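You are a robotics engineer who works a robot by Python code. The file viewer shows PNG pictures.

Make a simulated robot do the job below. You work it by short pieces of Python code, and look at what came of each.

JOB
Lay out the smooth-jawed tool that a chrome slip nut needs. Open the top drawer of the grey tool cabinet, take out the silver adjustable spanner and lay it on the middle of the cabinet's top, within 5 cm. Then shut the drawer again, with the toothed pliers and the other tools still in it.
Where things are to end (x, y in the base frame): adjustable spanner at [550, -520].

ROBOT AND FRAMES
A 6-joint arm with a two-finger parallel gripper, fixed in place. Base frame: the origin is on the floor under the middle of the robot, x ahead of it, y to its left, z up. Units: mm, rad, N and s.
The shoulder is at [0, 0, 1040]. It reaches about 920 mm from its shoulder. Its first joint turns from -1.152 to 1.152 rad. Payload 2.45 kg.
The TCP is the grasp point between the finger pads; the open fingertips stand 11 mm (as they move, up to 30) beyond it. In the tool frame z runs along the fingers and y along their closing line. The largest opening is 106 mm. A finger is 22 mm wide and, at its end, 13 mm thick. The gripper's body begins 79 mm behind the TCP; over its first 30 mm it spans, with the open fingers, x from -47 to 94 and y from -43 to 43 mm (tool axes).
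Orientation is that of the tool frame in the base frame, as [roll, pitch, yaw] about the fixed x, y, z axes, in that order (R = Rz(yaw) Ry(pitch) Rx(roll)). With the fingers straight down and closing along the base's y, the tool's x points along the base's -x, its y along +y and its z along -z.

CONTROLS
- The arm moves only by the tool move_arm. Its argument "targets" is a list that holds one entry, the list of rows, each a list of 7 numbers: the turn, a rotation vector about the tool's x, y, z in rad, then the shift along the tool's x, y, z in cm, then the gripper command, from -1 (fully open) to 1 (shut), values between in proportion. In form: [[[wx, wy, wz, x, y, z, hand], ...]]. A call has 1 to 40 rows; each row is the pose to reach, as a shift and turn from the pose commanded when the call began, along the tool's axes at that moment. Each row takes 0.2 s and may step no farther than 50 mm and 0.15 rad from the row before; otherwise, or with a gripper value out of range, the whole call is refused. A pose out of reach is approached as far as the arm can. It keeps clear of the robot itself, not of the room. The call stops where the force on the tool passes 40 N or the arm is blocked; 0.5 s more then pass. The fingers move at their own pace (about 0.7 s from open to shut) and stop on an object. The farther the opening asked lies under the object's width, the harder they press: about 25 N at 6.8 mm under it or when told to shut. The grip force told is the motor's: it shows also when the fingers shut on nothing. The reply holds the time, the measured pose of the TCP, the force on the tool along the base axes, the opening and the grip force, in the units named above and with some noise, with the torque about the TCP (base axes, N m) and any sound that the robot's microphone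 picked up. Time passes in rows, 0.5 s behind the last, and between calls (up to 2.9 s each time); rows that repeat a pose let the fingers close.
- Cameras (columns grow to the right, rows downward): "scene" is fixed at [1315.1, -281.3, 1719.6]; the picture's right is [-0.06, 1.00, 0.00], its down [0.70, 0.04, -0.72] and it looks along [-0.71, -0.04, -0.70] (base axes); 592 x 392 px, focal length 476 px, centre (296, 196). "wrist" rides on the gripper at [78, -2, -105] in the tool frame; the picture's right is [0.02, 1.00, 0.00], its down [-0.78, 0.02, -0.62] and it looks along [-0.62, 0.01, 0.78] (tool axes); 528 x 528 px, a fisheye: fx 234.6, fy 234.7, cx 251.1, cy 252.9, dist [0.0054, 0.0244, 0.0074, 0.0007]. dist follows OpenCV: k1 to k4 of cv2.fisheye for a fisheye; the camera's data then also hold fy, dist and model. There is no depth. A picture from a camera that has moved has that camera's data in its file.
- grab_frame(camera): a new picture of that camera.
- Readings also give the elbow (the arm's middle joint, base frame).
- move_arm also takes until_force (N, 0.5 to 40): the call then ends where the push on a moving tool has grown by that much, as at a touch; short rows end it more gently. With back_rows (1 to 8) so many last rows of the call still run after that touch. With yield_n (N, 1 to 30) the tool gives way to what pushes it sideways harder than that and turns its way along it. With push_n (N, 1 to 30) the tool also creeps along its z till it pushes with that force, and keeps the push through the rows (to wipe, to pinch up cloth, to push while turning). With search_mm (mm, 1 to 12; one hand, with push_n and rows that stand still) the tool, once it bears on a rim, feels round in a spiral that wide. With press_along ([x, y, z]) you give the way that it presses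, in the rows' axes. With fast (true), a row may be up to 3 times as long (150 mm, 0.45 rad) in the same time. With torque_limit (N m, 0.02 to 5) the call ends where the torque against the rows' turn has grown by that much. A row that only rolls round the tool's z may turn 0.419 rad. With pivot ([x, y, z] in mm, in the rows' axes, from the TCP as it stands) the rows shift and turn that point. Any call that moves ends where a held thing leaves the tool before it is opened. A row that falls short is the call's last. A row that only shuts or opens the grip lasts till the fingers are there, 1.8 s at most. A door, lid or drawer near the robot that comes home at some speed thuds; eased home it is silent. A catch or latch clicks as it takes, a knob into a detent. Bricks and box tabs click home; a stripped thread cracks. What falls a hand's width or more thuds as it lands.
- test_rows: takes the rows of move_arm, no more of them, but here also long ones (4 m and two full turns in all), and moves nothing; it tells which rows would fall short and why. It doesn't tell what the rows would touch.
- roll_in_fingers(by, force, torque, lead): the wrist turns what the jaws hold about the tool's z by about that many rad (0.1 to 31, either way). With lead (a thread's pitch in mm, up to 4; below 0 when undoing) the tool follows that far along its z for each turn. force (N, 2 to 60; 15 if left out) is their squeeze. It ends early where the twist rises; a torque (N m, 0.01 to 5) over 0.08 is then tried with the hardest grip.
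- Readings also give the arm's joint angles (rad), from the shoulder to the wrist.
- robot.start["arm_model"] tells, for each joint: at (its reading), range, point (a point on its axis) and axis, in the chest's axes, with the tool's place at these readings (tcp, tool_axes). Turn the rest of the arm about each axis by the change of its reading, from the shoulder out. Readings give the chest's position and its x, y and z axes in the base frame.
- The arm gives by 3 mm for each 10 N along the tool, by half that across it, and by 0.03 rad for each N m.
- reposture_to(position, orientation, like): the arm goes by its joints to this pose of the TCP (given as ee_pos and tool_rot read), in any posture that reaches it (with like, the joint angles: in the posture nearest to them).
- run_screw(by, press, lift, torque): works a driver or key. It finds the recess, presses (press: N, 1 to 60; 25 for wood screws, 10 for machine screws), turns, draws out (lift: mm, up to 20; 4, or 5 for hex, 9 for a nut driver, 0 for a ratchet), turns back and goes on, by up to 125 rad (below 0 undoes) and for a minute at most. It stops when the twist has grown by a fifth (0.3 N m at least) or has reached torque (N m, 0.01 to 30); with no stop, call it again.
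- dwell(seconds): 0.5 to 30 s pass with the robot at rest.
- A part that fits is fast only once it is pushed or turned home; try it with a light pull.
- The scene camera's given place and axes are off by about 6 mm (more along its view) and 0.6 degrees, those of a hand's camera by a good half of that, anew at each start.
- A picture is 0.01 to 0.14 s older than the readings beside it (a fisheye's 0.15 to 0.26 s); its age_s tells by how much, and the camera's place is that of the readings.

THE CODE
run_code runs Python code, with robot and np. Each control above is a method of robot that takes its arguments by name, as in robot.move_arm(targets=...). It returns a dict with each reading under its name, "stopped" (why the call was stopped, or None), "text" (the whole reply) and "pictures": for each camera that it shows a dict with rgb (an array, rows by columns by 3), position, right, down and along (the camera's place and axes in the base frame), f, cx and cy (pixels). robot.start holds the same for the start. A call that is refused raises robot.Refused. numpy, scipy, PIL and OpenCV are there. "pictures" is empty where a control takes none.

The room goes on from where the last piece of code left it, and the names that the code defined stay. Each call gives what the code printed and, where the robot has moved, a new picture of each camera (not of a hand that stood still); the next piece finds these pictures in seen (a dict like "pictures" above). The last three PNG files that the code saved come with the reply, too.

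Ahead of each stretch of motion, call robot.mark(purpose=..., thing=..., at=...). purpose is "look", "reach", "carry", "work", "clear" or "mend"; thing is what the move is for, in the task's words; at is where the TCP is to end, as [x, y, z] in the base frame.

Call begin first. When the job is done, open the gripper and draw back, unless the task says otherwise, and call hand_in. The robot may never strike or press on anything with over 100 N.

Request:
begin()

```text
The code runs in /workdir/runs/start0.
clock: 0.0
ee_pos: [392.8, 140.6, 1107.0]
tool_rot: [-3.141, 0.003, -3.14]
contact_force: [0.4, -0.5, -0.1]
moment: [0.05, -0.03, -0.04]
width: 106.1
finger_force: 0.1
joint angles: [-0.342, 0.093, 0.0, 1.632, 0.0, 1.569, 0.342]
elbow: [31.3, 10.9, 1349.9]
chest position: [0.3, -0.3, 1039.6]
chest axes: [[1.0, -0.0002, 0.0], [0.0002, 1.0, 0.0], [0.0, 0.0, 1.0]]
at 0 s; pictures: scene, wrist
```

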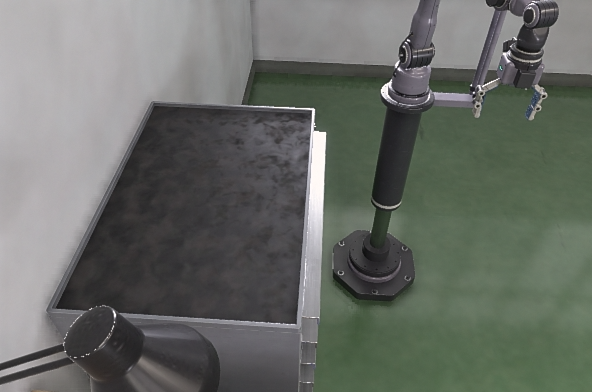

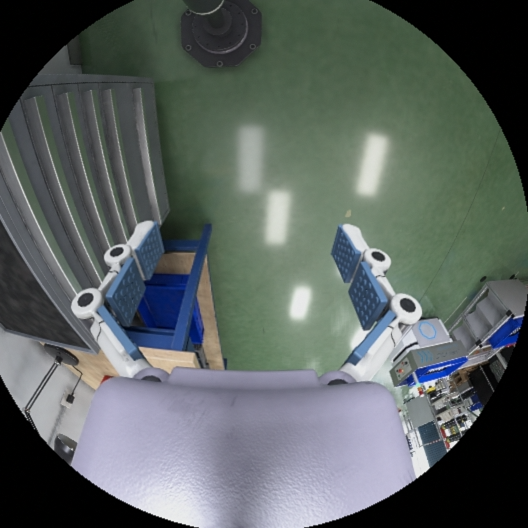

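```python
import cv2, json
from PIL import Image
s=robot.start
for k,v in s.items():
    if k!='pictures': print(k,':',v)
for c,p in s['pictures'].items():
    print(c,{k:v for k,v in p.items() if k!='rgb'})
    Image.fromarray(p['rgb']).resize((p['rgb'].shape[1]*3,p['rgb'].shape[0]*3),Image.BICUBIC).save(c+'0.png')
```

```text
stopped : None
text : clock: 0.0
ee_pos: [392.8, 140.6, 1107.0]
tool_rot: [-3.141, 0.003, -3.14]
contact_force: [0.4, -0.5, -0.1]
moment: [0.05, -0.03, -0.04]
width: 106.1
finger_force: 0.1
joint angles: [-0.342, 0.093, 0.0, 1.632, 0.0, 1.569, 0.342]
elbow: [31.3, 10.9, 1349.9]
chest position: [0.3, -0.3, 1039.6]
chest axes: [[1.0, -0.0002, 0.0], [0.0002, 1.0, 0.0], [0.0, 0.0, 1.0]]
clock : 0.0
ee_pos : [392.8, 140.6, 1107.0]
tool_rot : [-3.141, 0.003, -3.14]
contact_force : [0.4, -0.5, -0.1]
moment : [0.05, -0.03, -0.04]
width : 106.1
finger_force : 0.1
joint angles : [-0.342, 0.093, 0.0, 1.632, 0.0, 1.569, 0.342]
elbow : [31.3, 10.9, 1349.9]
chest position : [0.3, -0.3, 1039.6]
chest axes : [[1.0, -0.0002, 0.0], [0.0002, 1.0, 0.0], [0.0, 0.0, 1.0]]
arm_model : {'at': [-0.34226, 0.09233, 0.0, 1.63101, -0.00017, 1.56923, 0.34261], 'range': [[-1.11701, 1.11701], [-0.90757, 1.46608], [0.0, 0.0], [0.48869, 2.9147], [-2.86234, 2.86234], [-2.00713, 2.00713], [-3.00197, 3.00197]], 'point': [[0.0, 0.0, -115.0], [0.0, 0.0, 0.0], [8.1, 2.9, 93.2], [27.1, 9.7, 310.7], [297.9, 106.1, 293.3], [392.1, 139.7, 293.3], [392.2, 139.7, 229.3]], 'axis': [[0.0, 0.0, -1.0], [0.0, 0.0, 0.0], [0.0, 0.0, 0.0], [0.0, 0.0, 0.0], [0.942, 0.3356, 0.0], [-0.3356, 0.942, -0.0002], [0.0016, 0.0004, -1.0]], 'slides': [False, False, False, False, False, False, False], 'tcp': [392.4, 139.8, 67.3], 'tool_axes': [[-1.0, 0.0003, -0.0016], [0.0003, 1.0, 0.0004], [0.0016, 0.0004, -1.0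]]}
scene {'position': array([1315.1, -281.3, 1719.6]), 'right': array([-0.0609,  0.9981,  0.    ]), 'down': array([ 0.6971,  0.0425, -0.7157]), 'along': array([-0.7144, -0.0436, -0.6984]), 'f': 476.4, 'cx': 296.0, 'cy': 196.0, 'age_s': 0.102}
wrist {'position': array([ 314.9,  137. , 1212.7]), 'right': array([-0.0195,  0.9998,  0.001 ]), 'down': array([0.7817, 0.0145, 0.6235]), 'along': array([ 0.6234,  0.0131, -0.7818]), 'f': 234.6, 'cx': 251.1, 'cy': 252.9, 'fy': 234.7, 'dist': array([0.0054, 0.0244, 0.0074, 0.0007]), 'model': 'fisheye', 'age_s': 0.215}
at 0 s; pictures: scene0.png, wrist0.png
```

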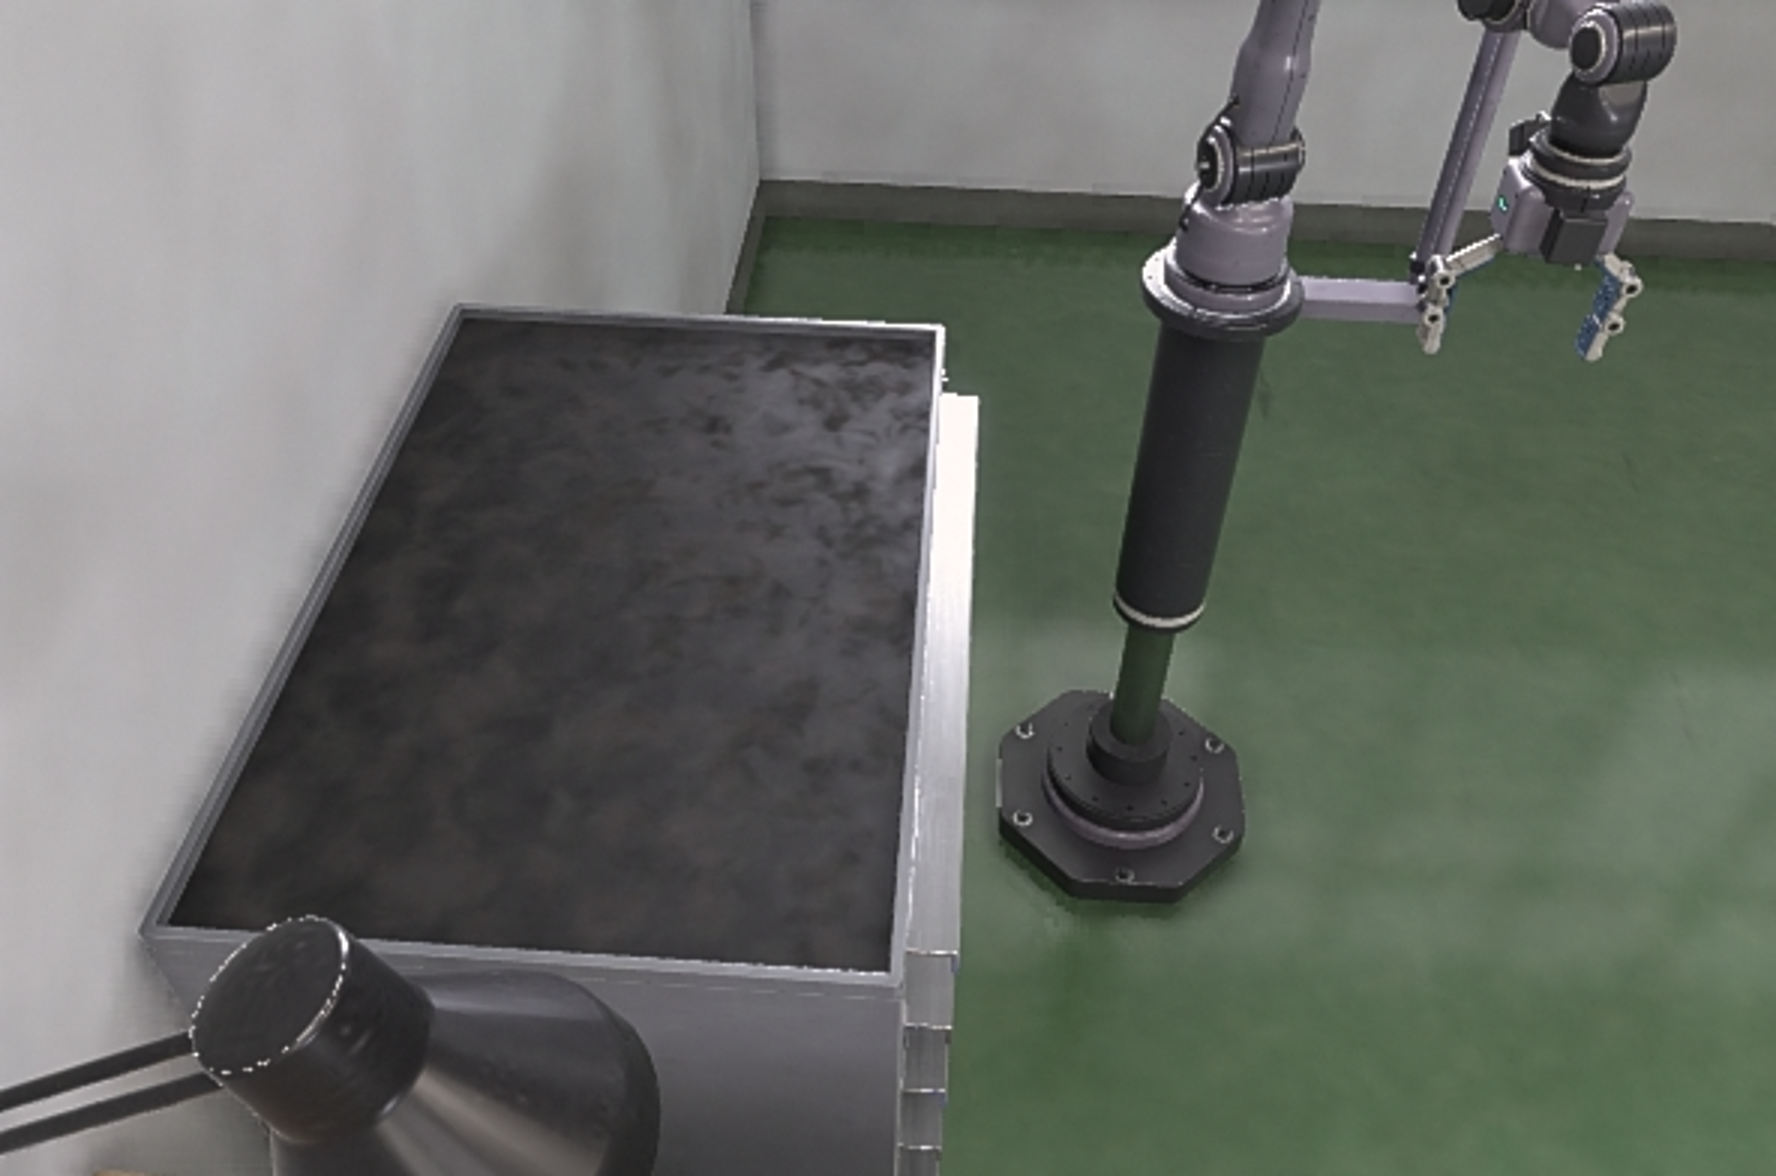

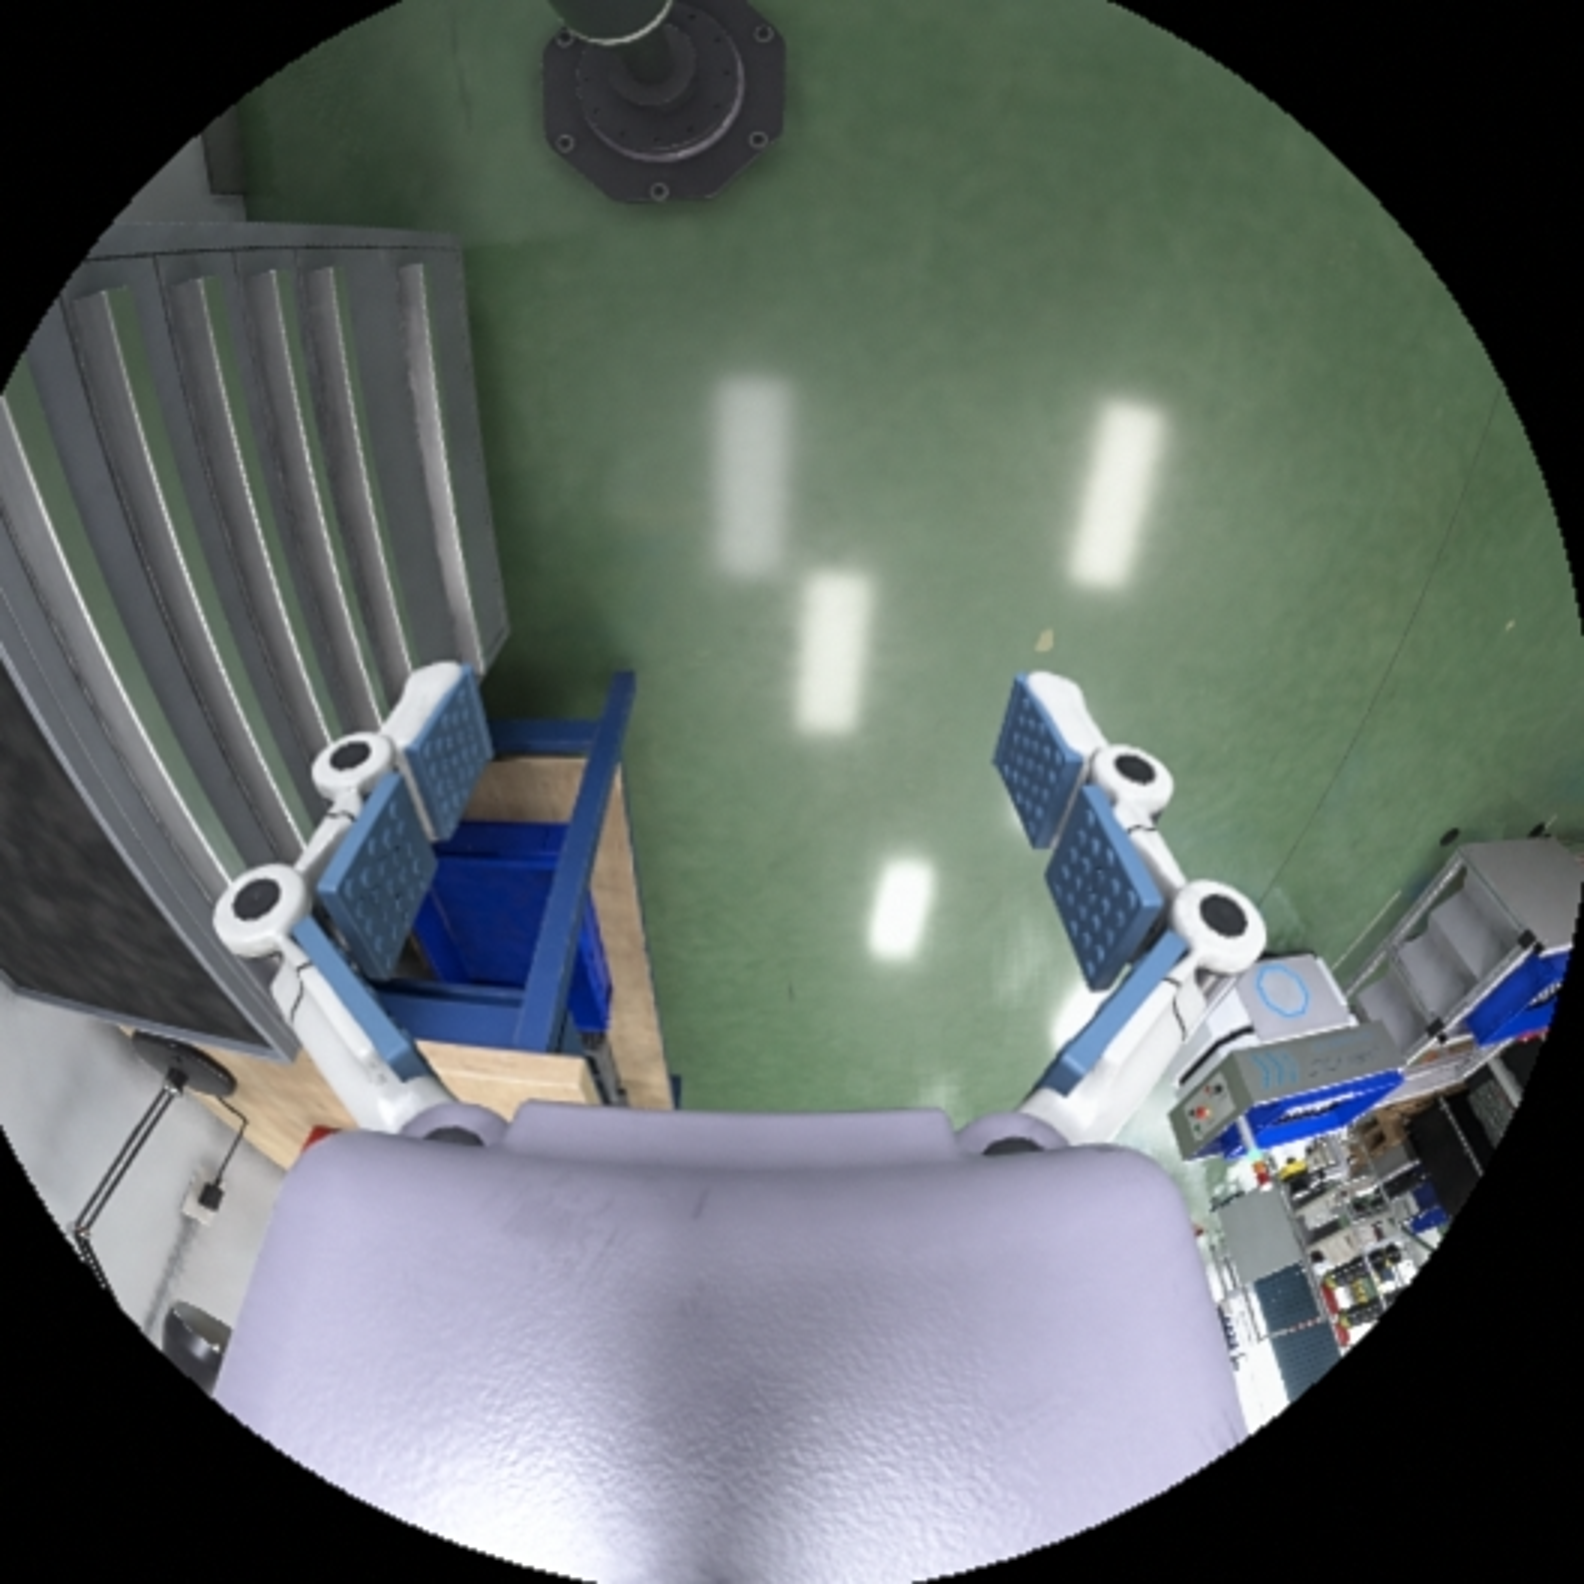

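```python
from scipy.spatial.transform import Rotation as Rot, Slerp
def ray(p,u,v):
    if p.get('model')=='fisheye':
        x=(u-p['cx'])/p['f']; y=(v-p['cy'])/p['fy']
        td=np.hypot(x,y); th=td; k=p['dist']
        for _ in range(30):
            f=th*(1+k[0]*th**2+k[1]*th**4+k[2]*th**6+k[3]*th**8)-td
            df=1+3*k[0]*th**2+5*k[1]*th**4+7*k[2]*th**6+9*k[3]*th**8
            th-=f/df
        s=np.sin(th)/max(td,1e-9)
        d=x*s*p['right']+y*s*p['down']+np.cos(th)*p['along']
    else:
        d=(u-p['cx'])/p['f']*p['right']+(v-p['cy'])/p['f']*p['down']+p['along']
    return np.array(p['position'],float),d/np.linalg.norm(d)
def proj(p,P):
    P=np.asarray(P,float)-p['position']
    x=P@p['right'];y=P@p['down'];z=P@p['along']
    if p.get('model')=='fisheye':
        r=np.hypot(x,y);th=np.arctan2(r,z);k=p['dist']
        td=th*(1+k[0]*th**2+k[1]*th**4+k[2]*th**6+k[3]*th**8)
        r=np.maximum(r,1e-9)
        return np.stack([p['cx']+p['f']*td*x/r,p['cy']+p['fy']*td*y/r],-1)
    return np.stack([p['cx']+p['f']*x/z,p['cy']+p['f']*y/z],-1)
def hit(p,u,v,ax,val):
    o,d=ray(p,u,v); return o+d*(val-o[ax])/d[ax]
def tri(*obs):
    A=np.zeros((3,3));b=np.zeros(3);rs=[]
    for p,u,v in obs:
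        o,d=ray(p,u,v);M=np.eye(3)-np.outer(d,d);A+=M;b+=M@o;rs.append((o,M))
    X=np.linalg.solve(A,b)
    return X.round(1),[round(float(np.linalg.norm(M@(X-o))),1) for o,M in rs]
def avg(cam,n=6):
    ps=[robot.grab_frame(camera=cam)['pictures'][cam] for _ in range(n)]
    p=dict(ps[-1]); p['rgb']=np.mean([q['rgb'].astype(float) for q in ps],0).round().astype(np.uint8)
    for k in ('position','right','down','along'): p[k]=np.mean([q[k] for q in ps],0)
    return p
def crop(p,u0,v0,u1,v1,name,sc=6,gam=1.0,step=10):
    im=p['rgb'][v0:v1,u0:u1]
    im=(255*(im/255.)**gam).astype(np.uint8)
    im=cv2.resize(im,None,fx=sc,fy=sc,interpolation=cv2.INTER_CUBIC)
    for u in range((u0//step+1)*step,u1,step):
        x=int((u-u0+.5)*sc); cv2.line(im,(x,0),(x,8),(255,255,0),1)
        if u%(2*step)==0: cv2.putText(im,str(u),(x-12,22),0,0.4,(255,255,0),1)
    for v in range((v0//step+1)*step,v1,step):
        y=int((v-v0+.5)*sc); cv2.line(im,(0,y),(8,y),(255,255,0),1)
        if v%(2*step)==0: cv2.putText(im,str(v),(10,y+4),0,0.4,(255,255,0),1)
    Image.fromarray(im).save(name)
S0=avg('scene');W0=avg('wrist')
crop(S0,270,290,350,392,'a.png',10)
crop(S0,280,90,350,170,'b.png',10)
crop(W0,0,60,180,380,'c.png',5,0.7)
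```

```text
at 0 s; pictures: a.png, b.png, c.png
```

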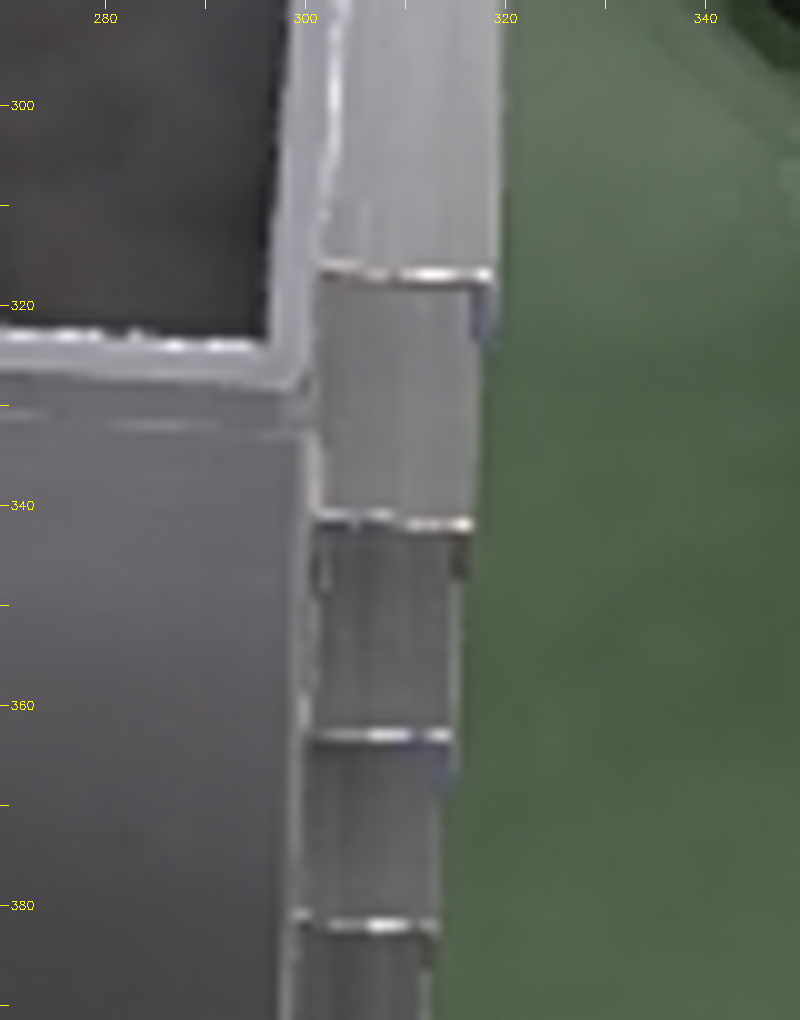

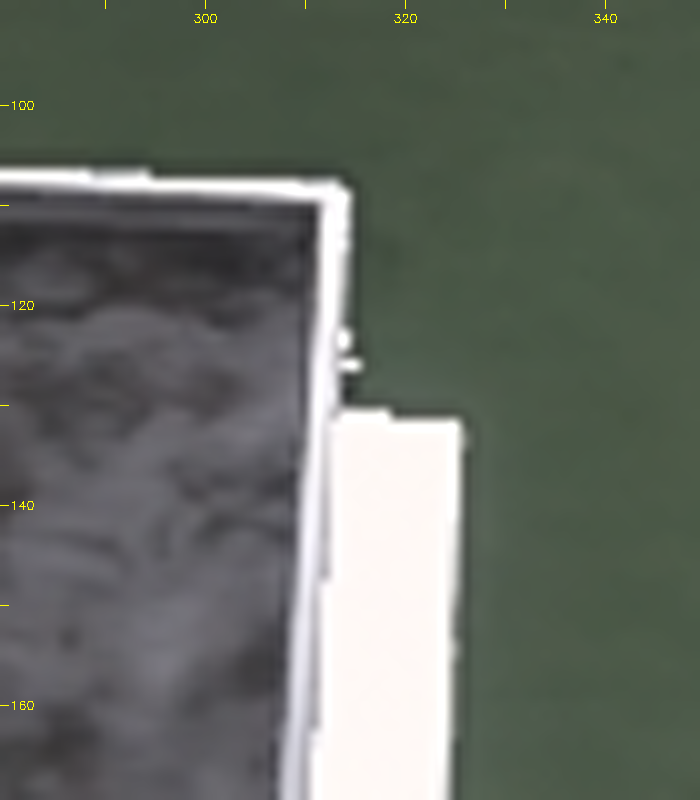

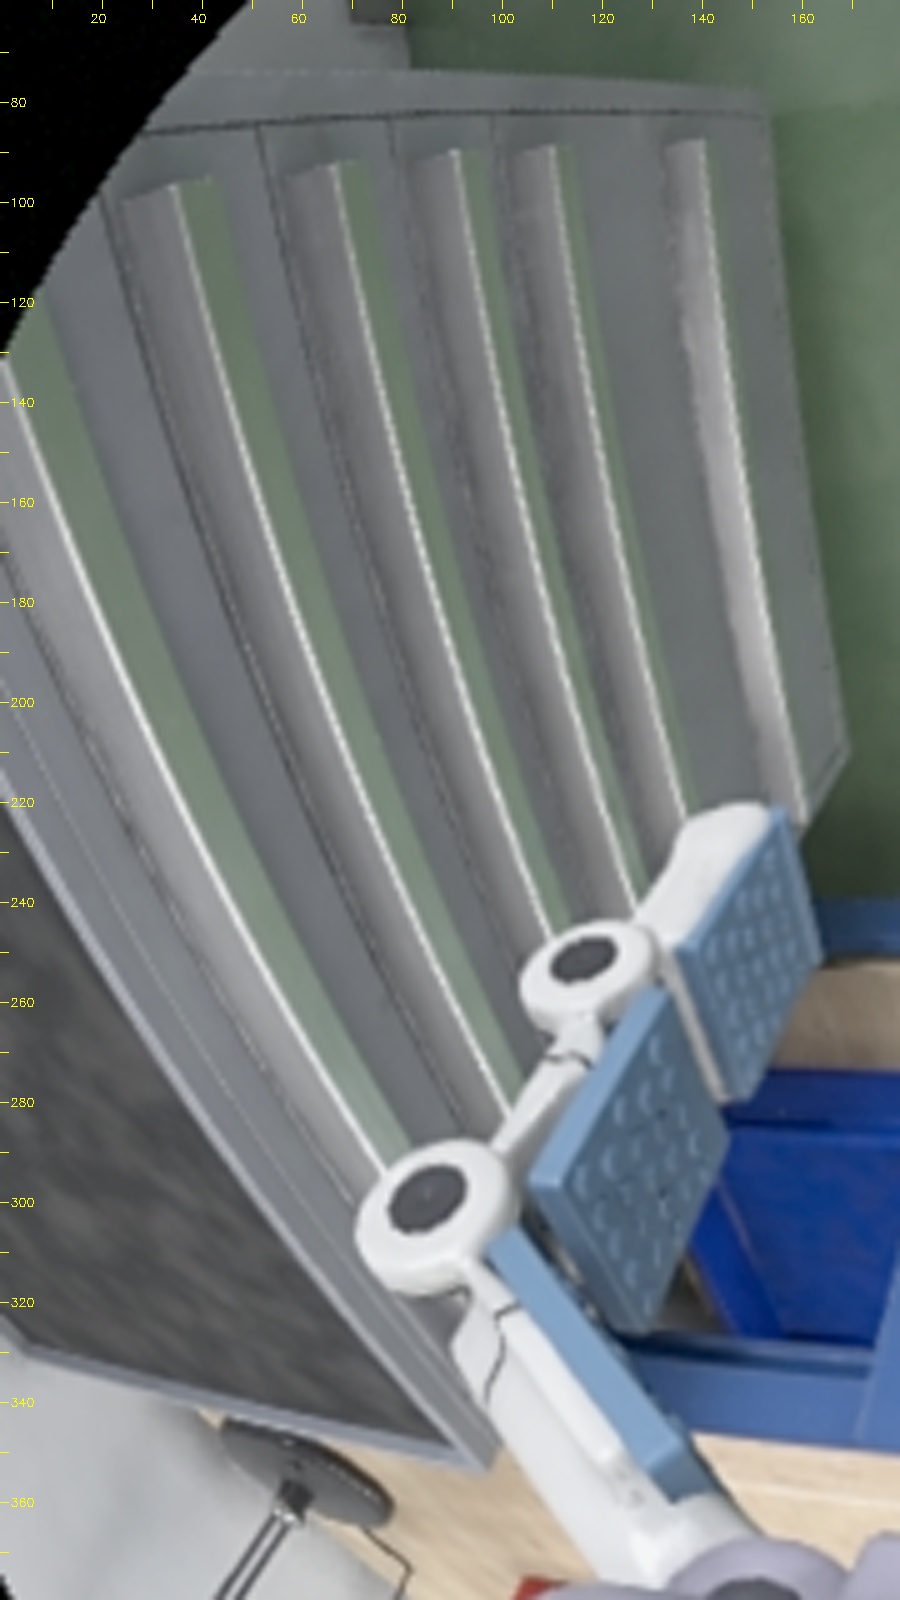

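```python
print('front +x corner',tri((S0,299.5,327.5),(W0,91,352)))
print('back +x corner',tri((S0,47,311),(W0,3,329)))
for z in (860,880,900,920):
    print(z,[hit(S0,u,v,2,z).round(0) for u,v in [(299.5,327.5),(314,107.5),(152,101),(47,311)]])
# rail edge: line along x
for (u,v) in [(1,133),(12,163),(22,187),(41,230),(60,267),(76,292)]:
    print([hit(W0,u,v,1,y).round(0) for y in (-300,-290,-280)])
for z in (820,840,860):
    print(z,[hit(S0,u,v,2,z).round(0) for u,v in [(319,317),(325.5,131.5),(301.5,316),(313.5,130.5)]])
print(robot.start['arm_model'])
```

```text
front +x corner (array([ 876.8, -304.8,  972.3]), [3.7, 3.7])
back +x corner (array([ 877.4, -753.9,  970.6]), [4.8, 4.8])
860 [array([ 814., -305.,  860.]), array([  29., -302.,  860.]), array([  23., -829.,  860.]), array([ 808., -829.,  860.])]
880 [array([ 826., -304.,  880.]), array([  59., -302.,  880.]), array([  53., -816.,  880.]), array([ 819., -816.,  880.])]
900 [array([ 837., -304.,  900.]), array([  89., -301.,  900.]), array([  84., -803.,  900.]), array([ 831., -803.,  900.])]
920 [array([ 849., -303.,  920.]), array([ 118., -301.,  920.]), array([ 114., -790.,  920.]), array([ 843., -791.,  920.])]
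[array([ 308., -300.,  896.]), array([ 308., -290.,  903.]), array([ 308., -280.,  910.])]
[array([ 365., -300.,  896.]), array([ 364., -290.,  903.]), array([ 363., -280.,  910.])]
[array([ 415., -300.,  895.]), array([ 413., -290.,  902.]), array([ 411., -280.,  909.])]
[array([ 514., -300.,  896.]), array([ 510., -290.,  903.]), array([ 505., -280.,  911.])]
[array([ 616., -300.,  898.]), array([ 609., -290.,  905.]), array([ 602., -280.,  912.])]
[array([ 703., -300.,  896.]), array([ 694., -290.,  903.]), array([ 685., -280.,  910.])]
820 [array([ 763., -266.,  820.]), array([ 100., -263.,  820.]), array([ 763., -303.,  820.]), array([  97., -300.,  820.])]
840 [array([ 775., -266.,  840.]), array([ 127., -263.,  840.]), array([ 775., -303.,  840.]), array([ 124., -300.,  840.])]
860 [array([ 787., -266.,  860.]), array([ 154., -264.,  860.]), array([ 787., -302.,  860.]), array([ 151., -300.,  860.])]
{'at': [-0.34226, 0.09233, 0.0, 1.63101, -0.00017, 1.56923, 0.34261], 'range': [[-1.11701, 1.11701], [-0.90757, 1.46608], [0.0, 0.0], [0.48869, 2.9147], [-2.86234, 2.86234], [-2.00713, 2.00713], [-3.00197, 3.00197]], 'point': [[0.0, 0.0, -115.0], [0.0, 0.0, 0.0], [8.1, 2.9, 93.2], [27.1, 9.7, 310.7], [297.9, 106.1, 293.3], [392.1, 139.7, 293.3], [392.2, 139.7, 229.3]], 'axis': [[0.0, 0.0, -1.0], [0.0, 0.0, 0.0], [0.0, 0.0, 0.0], [0.0, 0.0, 0.0], [0.942, 0.3356, 0.0], [-0.3356, 0.942, -0.0002], [0.0016, 0.0004, -1.0]], 'slides': [False, False, False, False, False, False, False], 'tcp': [392.4, 139.8, 67.3], 'tool_axes': [[-1.0, 0.0003, -0.0016], [0.0003, 1.0, 0.0004], [0.0016, 0.0004, -1.0]]}
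at 0 s; pictures: none, as the robot has not moved
```

```python
def RR(rpy): return Rot.from_euler('xyz',rpy)
CMD={'p':np.array(s['ee_pos'],float),'R':RR(s['tool_rot']),'g':-1.0}
def G(w): return float(np.clip(1-2*w/106.,-1,1))
def to_rows(poses):
    R0=CMD['R'];p0=CMD['p']
    return [[*map(float,(R0.inv()*R).as_rotvec()),*map(float,R0.inv().apply(np.asarray(p,float)-p0)/10),float(g)] for p,R,g in poses]
def timed(fn,vmax=40,wmax=0.125,ramp=3,N=400):
    # fn(t in 0..1)->(p,R,g); resample with eased speed
    ts=np.linspace(0,1,N);P=[fn(t) for t in ts]
    c=[0]
    for a,b in zip(P,P[1:]):
        c.append(c[-1]+max(np.linalg.norm(b[0]-a[0])/vmax,(a[1].inv()*b[1]).magnitude()/wmax,1e-9))
    c=np.array(c);L=c[-1]
    n=1
    while True:
        v=np.array([min(1,(i+1)/(ramp+1),(n-i)/(ramp+1)) for i in range(n)])
        if v.sum()>=L: break
        n+=1
    sarr=np.cumsum(v)/v.sum()*L
    return [fn(float(np.clip(np.interp(x,c,ts),0,1))) for x in sarr]
def bez(pts):
    pts=[np.asarray(q,float) for q in pts]
    def f(t):
        q=pts
        while len(q)>1: q=[a*(1-t)+b*t for a,b in zip(q,q[1:])]
        return q[0]
    return f
def ss(t,a,b):
    return float(np.clip((t-a)/(b-a),0,1))
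def path(pts,R1,g1,rt=(0,1),gt=(0,1),start=None,**k):
    st=start or (CMD['p'],CMD['R'],CMD['g'])
    f=bez([st[0]]+list(pts));rv=(st[1].inv()*R1).as_rotvec()
    return timed(lambda t:(f(t),st[1]*Rot.from_rotvec(rv*ss(t,*rt)),st[2]+(g1-st[2])*ss(t,*gt)),**k)
def test(poses):
    print(len(poses),'rows:',robot.test_rows(targets=[to_rows(poses)])['text'])
def go(poses,**k):
    global last
    r=robot.move_arm(targets=[to_rows(poses)],**k);last=r
    p,R,g=poses[-1]
    if r['stopped'] or 'yield_n' in k or 'push_n' in k:
        CMD.update(p=np.array(r['ee_pos'],float),R=RR(r['tool_rot']),g=g)
    else: CMD.update(p=np.array(p,float),R=R,g=g)
    print('stopped:',r['stopped']);print(r['text'])
    print('err',(np.array(r['ee_pos'])-p).round(1),(RR(r['tool_rot'])*R.inv()).as_rotvec().round(3))
    return r
RH=Rot.from_matrix(np.array([[-1,0,0],[0,0,-1],[0,-1,0]]).T)
P1=path([[540,-60,915],[540,-205,912]],RH,G(56),rt=(0,0.85),gt=(0.1,0.7))
test(P1)
test(P1+[(np.array([540,y,912.]),RH,0) for y in (-280,-200,-100,0,40,80,120)])
print('2nd rail',[hit(W0,u,v,1,-267).round(0) for u,v in [(35,97),(60,183),(101,282)]],'lip bottom',[hit(W0,u,v,1,-267).round(0) for u,v in [(42,95),(37,200),(8,121)]])
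print('lamp',tri((S0,165,360),(W0,66,446)))
```

```text
17 rows: every row is in reach
24 rows: would fall short: row 22, 23, 24 (row 22: joint 5 at its end (1 is at the shoulder); short by 9.0 mm and 0.0 rad; no clear posture reaches the last pose from here; it does with the tool turned by [0.192, 0.0, 0.192] rad about the base axes)
2nd rail [array([ 261., -267.,  823.]), array([ 444., -267.,  822.]), array([ 732., -267.,  827.])] lip bottom [array([ 260., -267.,  803.]), array([ 445., -267.,  898.]), array([ 293., -267.,  898.])]
lamp (array([1084. , -434.4, 1241.7]), [0.5, 0.5])
at 0 s; pictures: scene, wrist
```

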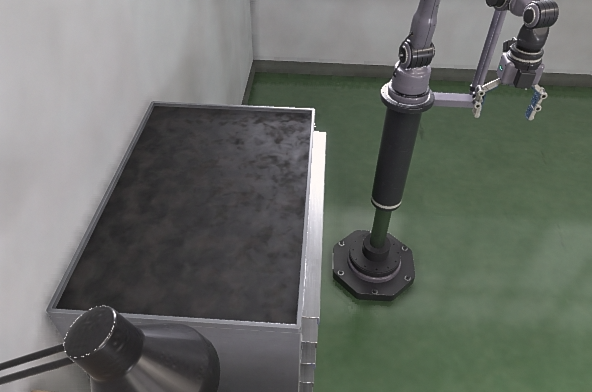

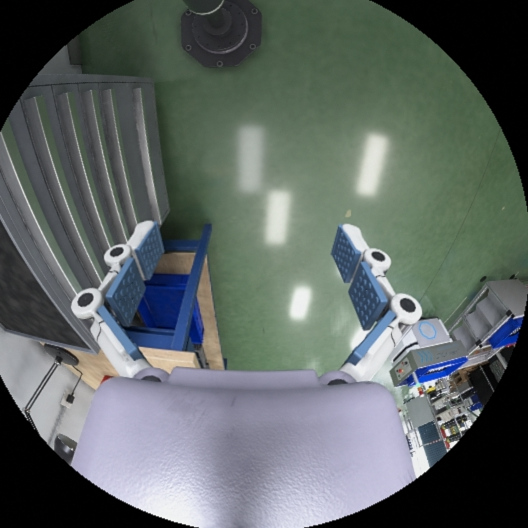

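```python
for x,yaw in [(550,0.2),(550,0.26),(600,0),(600,0.15),(620,0)]:
    R=Rot.from_euler('z',yaw)*RH
    P=path([[x,-60,915],[x,-205,912]],R,G(56),rt=(0,0.85),gt=(0.1,0.7))
    print(x,yaw,R.apply([0,0,1]).round(2));test(P+[(np.array([x,y,910.]),R,0) for y in (-280,-200,-100,0,40,80,120)])
```

```text
550 0.2 [ 0.2  -0.98  0.  ]
24 rows: every row is in reach
550 0.26 [ 0.26 -0.97  0.  ]
24 rows: every row is in reach
600 0 [ 0. -1.  0.]
24 rows: would fall short: row 22, 23, 24 (row 22: joint 2 at its end (1 is at the shoulder); short by 17.0 mm and 0.0 rad; no clear posture reaches the last pose from here; it does with the tool turned by [0.367, 0.0, 0.367] rad about the base axes)
600 0.15 [ 0.15 -0.99  0.  ]
24 rows: would fall short: row 24 (row 24: joint 2 at its end (1 is at the shoulder); short by 25.0 mm and 0.0 rad; no clear posture reaches the last pose from here; it does with the tool turned by [0.192, 0.035, 0.192] rad about the base axes)
620 0 [ 0. -1.  0.]
25 rows: would fall short: row 22, 23, 24, 25 (row 22: joint 2 at its end (1 is at the shoulder); short by 33.0 mm and 0.0 rad; no clear posture reaches the last pose from here; it does with the tool turned by [0.367, 0.0, 0.367] rad about the base axes)
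at 0 s; pictures: scene, wrist
```

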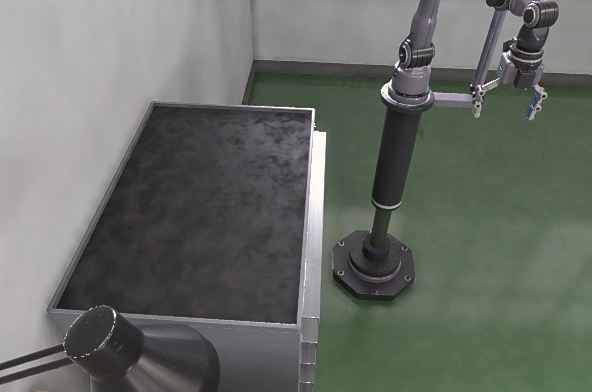

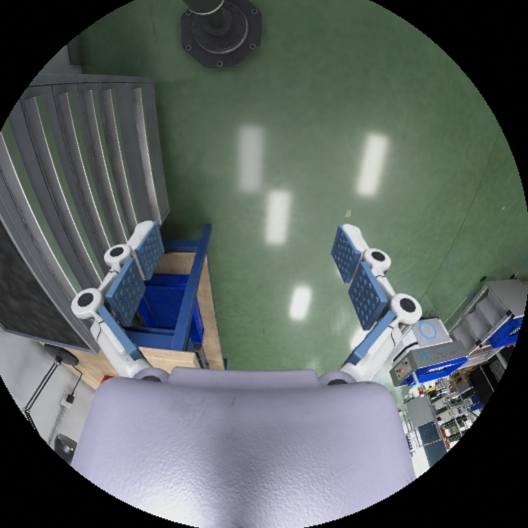

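```python
RH2=Rot.from_euler('z',0.2)*RH
robot.mark(purpose='reach',thing='top drawer of the grey tool cabinet',at=[550,-268,909])
P=path([[550,-60,912],[550,-205,909]],RH2,G(56),rt=(0,0.85),gt=(0.1,0.7))
go(P)
S1=avg('scene');W1=avg('wrist')
crop(W1,0,0,528,528,'a.png',3,0.8,20)
crop(S1,270,150,450,290,'b.png',7)
```

```text
stopped: None
clock: 3.9
ee_pos: [548.2, -205.7, 908.4]
tool_rot: [-1.572, -0.004, -2.947]
contact_force: [-0.2, 0.0, -0.2]
moment: [0.02, 0.03, -0.01]
width: 56.2
finger_force: 0.1
joint angles: [-0.031, 1.141, 0.0, 2.705, -1.571, 1.408, -0.005]
elbow: [285.8, 8.2, 1169.1]
joints allow a turn about the tool's z of: [2.967, -2.967]
chest position: [0.3, -0.3, 1039.6]
chest axes: [[1.0, 0.0, 0.0], [0.0, 1.0, 0.0], [0.0, 0.0, 1.0]]
err [-1.8 -0.7 -0.6] [ 0.     0.004 -0.005]
at 4 s; pictures: scene, wrist, a.png, b.png
```

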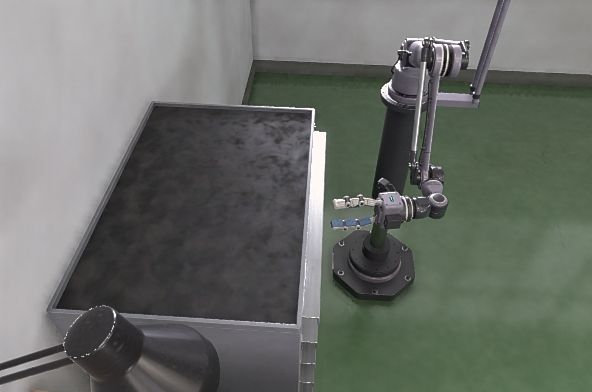

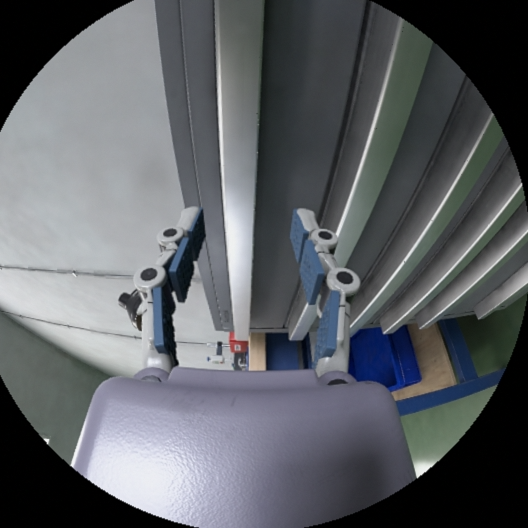

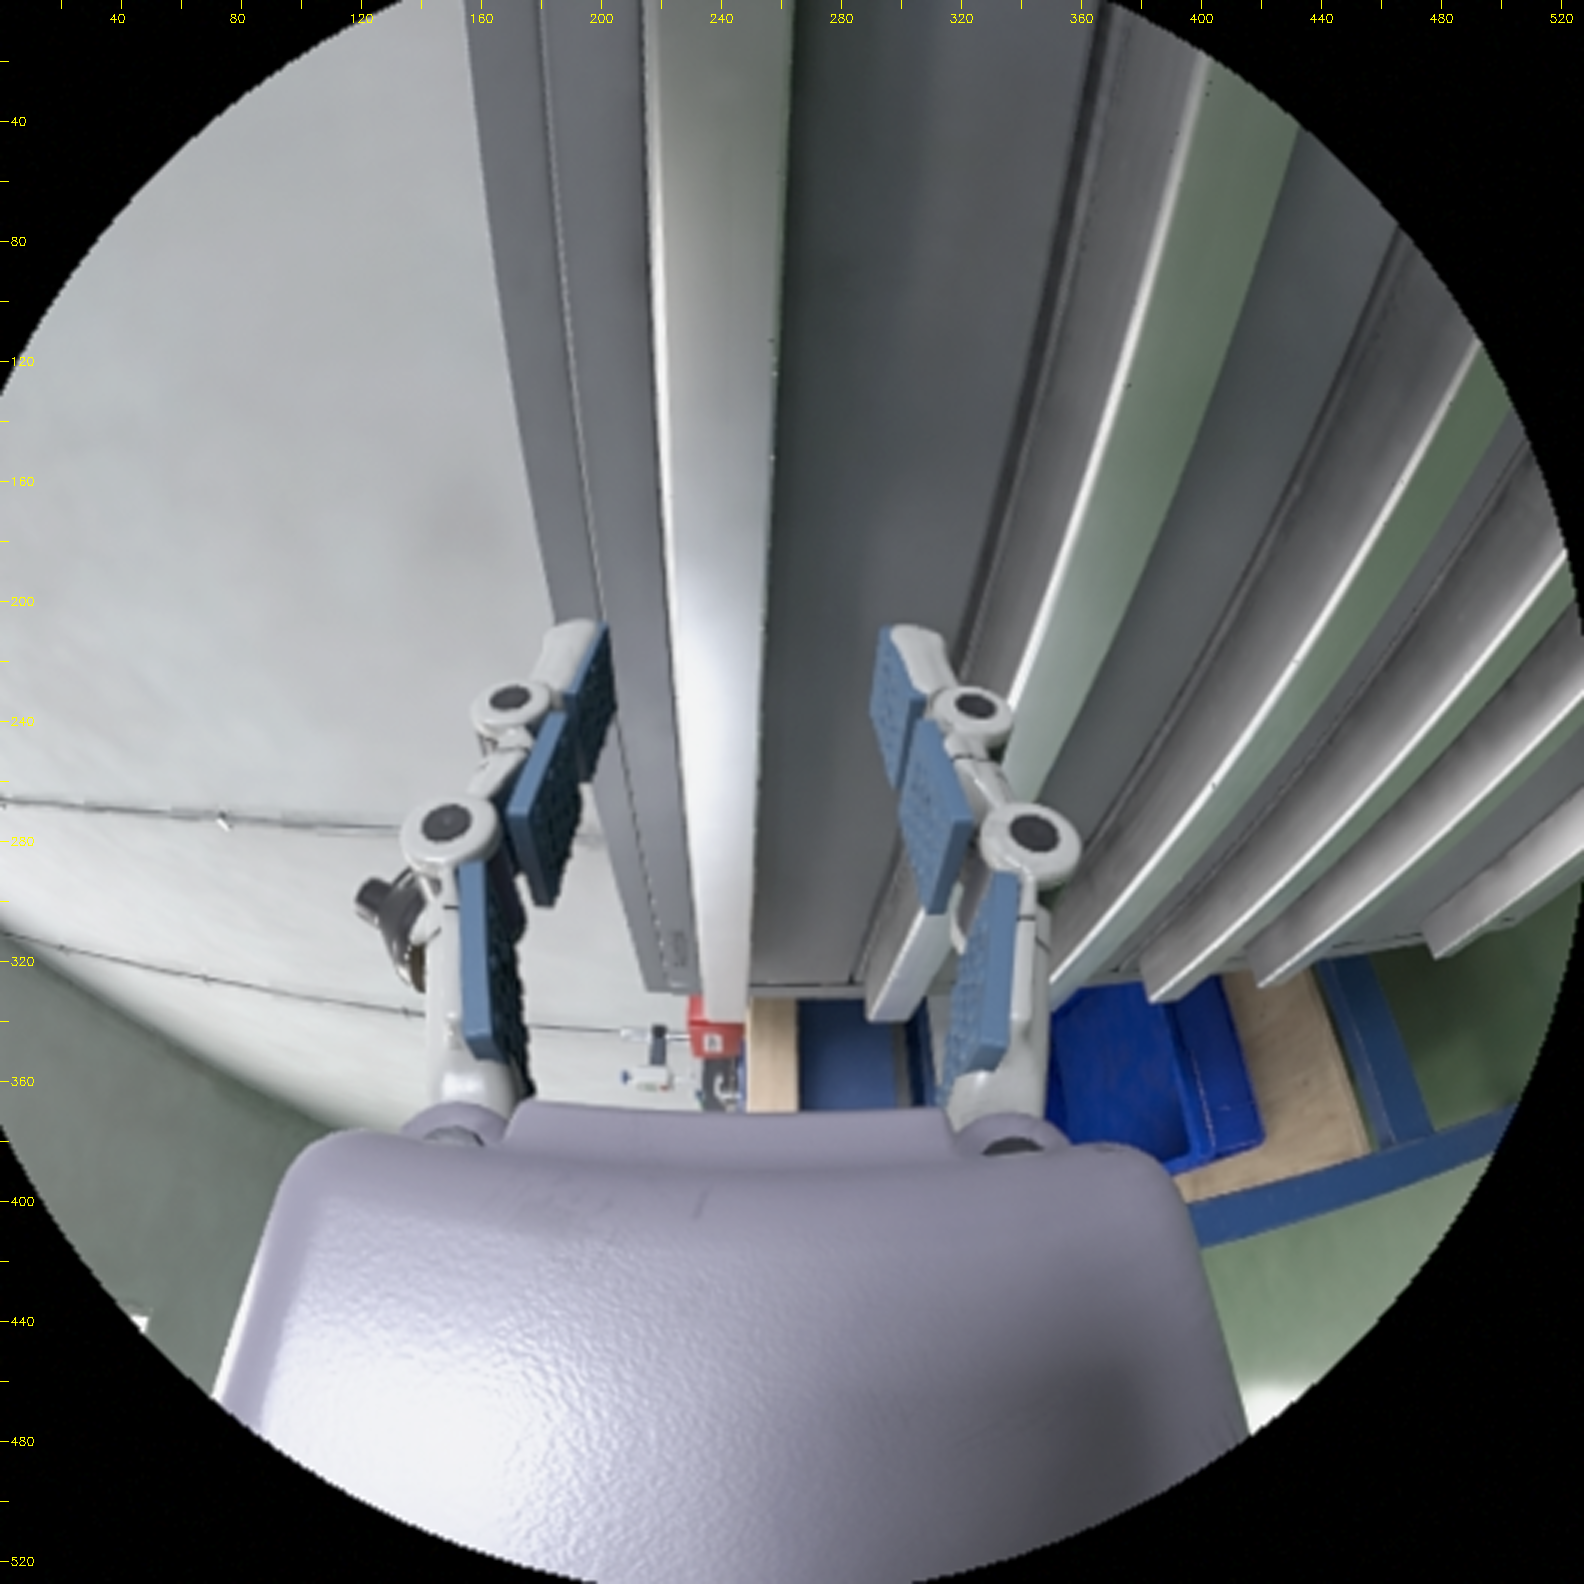

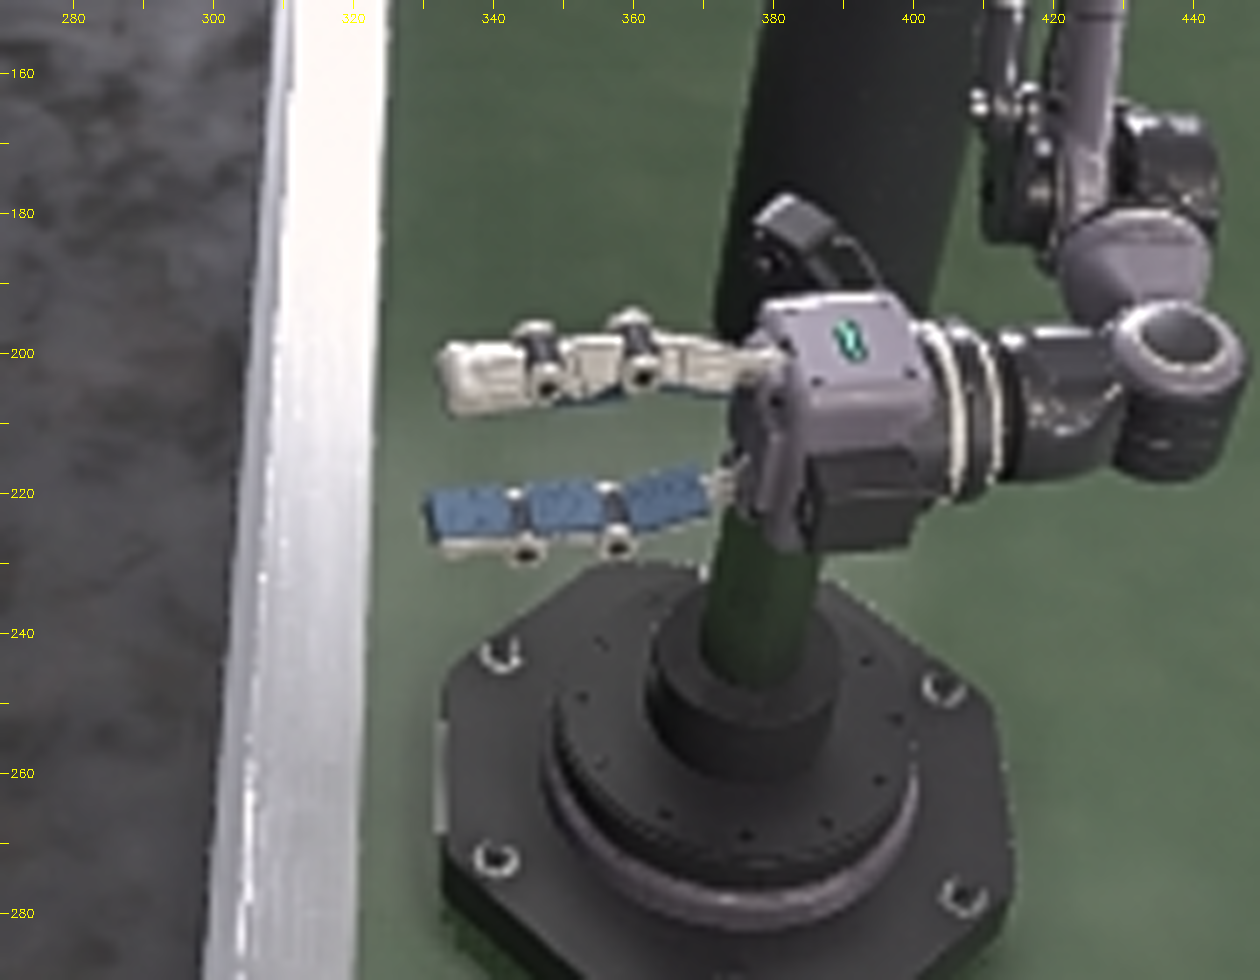

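```python
def linex(*obs):
    A=[];b=[]
    for p,u,v in obs:
        o,d=ray(p,u,v);n=np.array([d[2],-d[1]]);n/=np.linalg.norm(n);A.append(n);b.append(n@o[1:])
    x=np.linalg.lstsq(np.array(A),np.array(b),rcond=None)[0];return x.round(1),(np.array(A)@x-b).round(1)
print('rail top edge',linex((W0,22,187),(W0,41,230),(W0,76,292),(W1,217,60),(W1,221.5,160),(W1,229,270)))
print('lip bottom',linex((W0,37,200),(W0,8,121),(W1,262,60),(W1,257.5,160),(W1,251.5,270)))
print('rail2 top edge',linex((W0,35,97),(W0,60,183),(W1,398,30),(W1,371,120),(W1,347,200)))
print('rim top',linex((W0,2,212),(W0,48,287),(W0,91,351),(W1,160,60),(W1,177,160),(W1,215,329)))
print('rail scene+W1',linex((S1,323,215),(W1,221.5,160)))
for y in (-255,-260,-265):
    print(y,[hit(W1,u,v,1,y).round(1) for u,v in [(215.5,60),(220,160),(228,270),(234.5,340),(262,60),(257.5,160),(251.5,270),(248,340)]])
Rm=RR(last['tool_rot']);pm=np.array(last['ee_pos'])
# lower fingertip pad corners
zl=pm[2]-28.1
for (u,v) in [(293,208.5),(289.5,236)]:
    X=hit(W1,u,v,2,zl);print('tip',X.round(1),Rm.inv().apply(X-pm).round(1),proj(S1,X).round(1))
zu=pm[2]+28.1
for (u,v) in [(202,207),(205.5,234)]:
    X=hit(W1,u,v,2,zu);print('tip',X.round(1),Rm.inv().apply(X-pm).round(1),proj(S1,X).round(1))
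for (u,v) in [(330.5,219.5),(331,226.5)]:
    X=hit(S1,u,v,2,zl);print('tip scene',X.round(1),Rm.inv().apply(X-pm).round(1))
```

```text
rail top edge (array([-253.8,  929. ]), array([ 0.6, -0.4, -0.2, -0.1,  0.1,  0. ]))
lip bottom (array([-257.1,  905.9]), array([ 0.2, -0.2,  0.3,  0.3, -0.6]))
rail2 top edge (array([-250.9,  838.1]), array([-0.2,  0.1,  1.2, -0.9, -0.2]))
rim top (array([-286.6,  971.1]), array([  3.8,   6. , -10.1,  -0.4,   1.2,  -0.3]))
rail scene+W1 (array([-265.4,  930.4]), array([0., 0.]))
-255 [array([ 459.7, -255. ,  930.1]), array([ 522.6, -255. ,  930. ]), array([ 641.9, -255. ,  930.1]), array([ 852.4, -255. ,  931.1]), array([ 459.7, -255. ,  905.7]), array([ 522.3, -255. ,  905.7]), array([ 641.1, -255. ,  906.6]), array([ 850.8, -255. ,  907.3])]
-260 [array([ 460. , -260. ,  930.7]), array([ 525.2, -260. ,  930.7]), array([ 648.8, -260. ,  930.8]), array([ 866.8, -260. ,  931.8]), array([ 459.9, -260. ,  905.5]), array([ 524.9, -260. ,  905.6]), array([ 648. , -260. ,  906.4]), array([ 865.2, -260. ,  907.2])]
-265 [array([ 460.3, -265. ,  931.4]), array([ 527.7, -265. ,  931.4]), array([ 655.6, -265. ,  931.5]), array([ 881.2, -265. ,  932.5]), array([ 460.2, -265. ,  905.3]), array([ 527.4, -265. ,  905.4]), array([ 654.8, -265. ,  906.3]), array([ 879.5, -265. ,  907. ])]
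tip [ 551.6 -241.9  880.3] [ 3.6 28.1 36.2] [332.2 225.6]
tip [ 573.2 -236.6  880.3] [-18.7  28.   35.2] [334.4 232.5]
tip [ 531.9 -216.8  936.5] [ 18.3 -28.    7.7] [344.4 203.4]
tip [ 551.4 -215.2  936.5] [ -1.2 -28.1   9.9] [345.2 209.5]
tip scene [ 532.2 -246.1  880.3] [23.4 28.1 36.6]
tip scene [ 554.7 -244.7  880.3] [ 1.  28.1 39.6]
at 4 s; pictures: none, as the robot has not moved
```

```python
robot.mark(purpose='reach',thing='top drawer of the grey tool cabinet',at=[550,-247,915])
P=path([[550,-220,915.5],[550,-247,915.5]],RH2,G(56),vmax=16,ramp=1)
P+=[(P[-1][0],RH2,1.0)]
go(P)
S2=avg('scene');W2=avg('wrist')
crop(W2,150,130,350,330,'a.png',5,0.8,10)
crop(S2,280,170,400,260,'b.png',8)
```

```text
stopped: None
clock: 5.8
ee_pos: [548.1, -247.7, 916.7]
tool_rot: [-1.567, -0.004, -2.946]
contact_force: [-0.1, 0.1, 1.7]
moment: [-0.34, 0.01, -0.06]
width: 23.8
finger_force: 24.8
joint angles: [0.051, 1.124, 0.0, 2.695, -1.576, 1.325, -0.003]
elbow: [281.0, -12.9, 1174.5]
joints allow a turn about the tool's z of: [2.967, -2.967]
chest position: [0.3, -0.3, 1039.6]
chest axes: [[1.0, 0.0, 0.0], [0.0, 1.0, 0.0], [0.0, 0.0, 1.0]]
err [-1.9 -0.7  1.2] [-0.005  0.003 -0.004]
at 6 s; pictures: scene, wrist, a.png, b.png
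```

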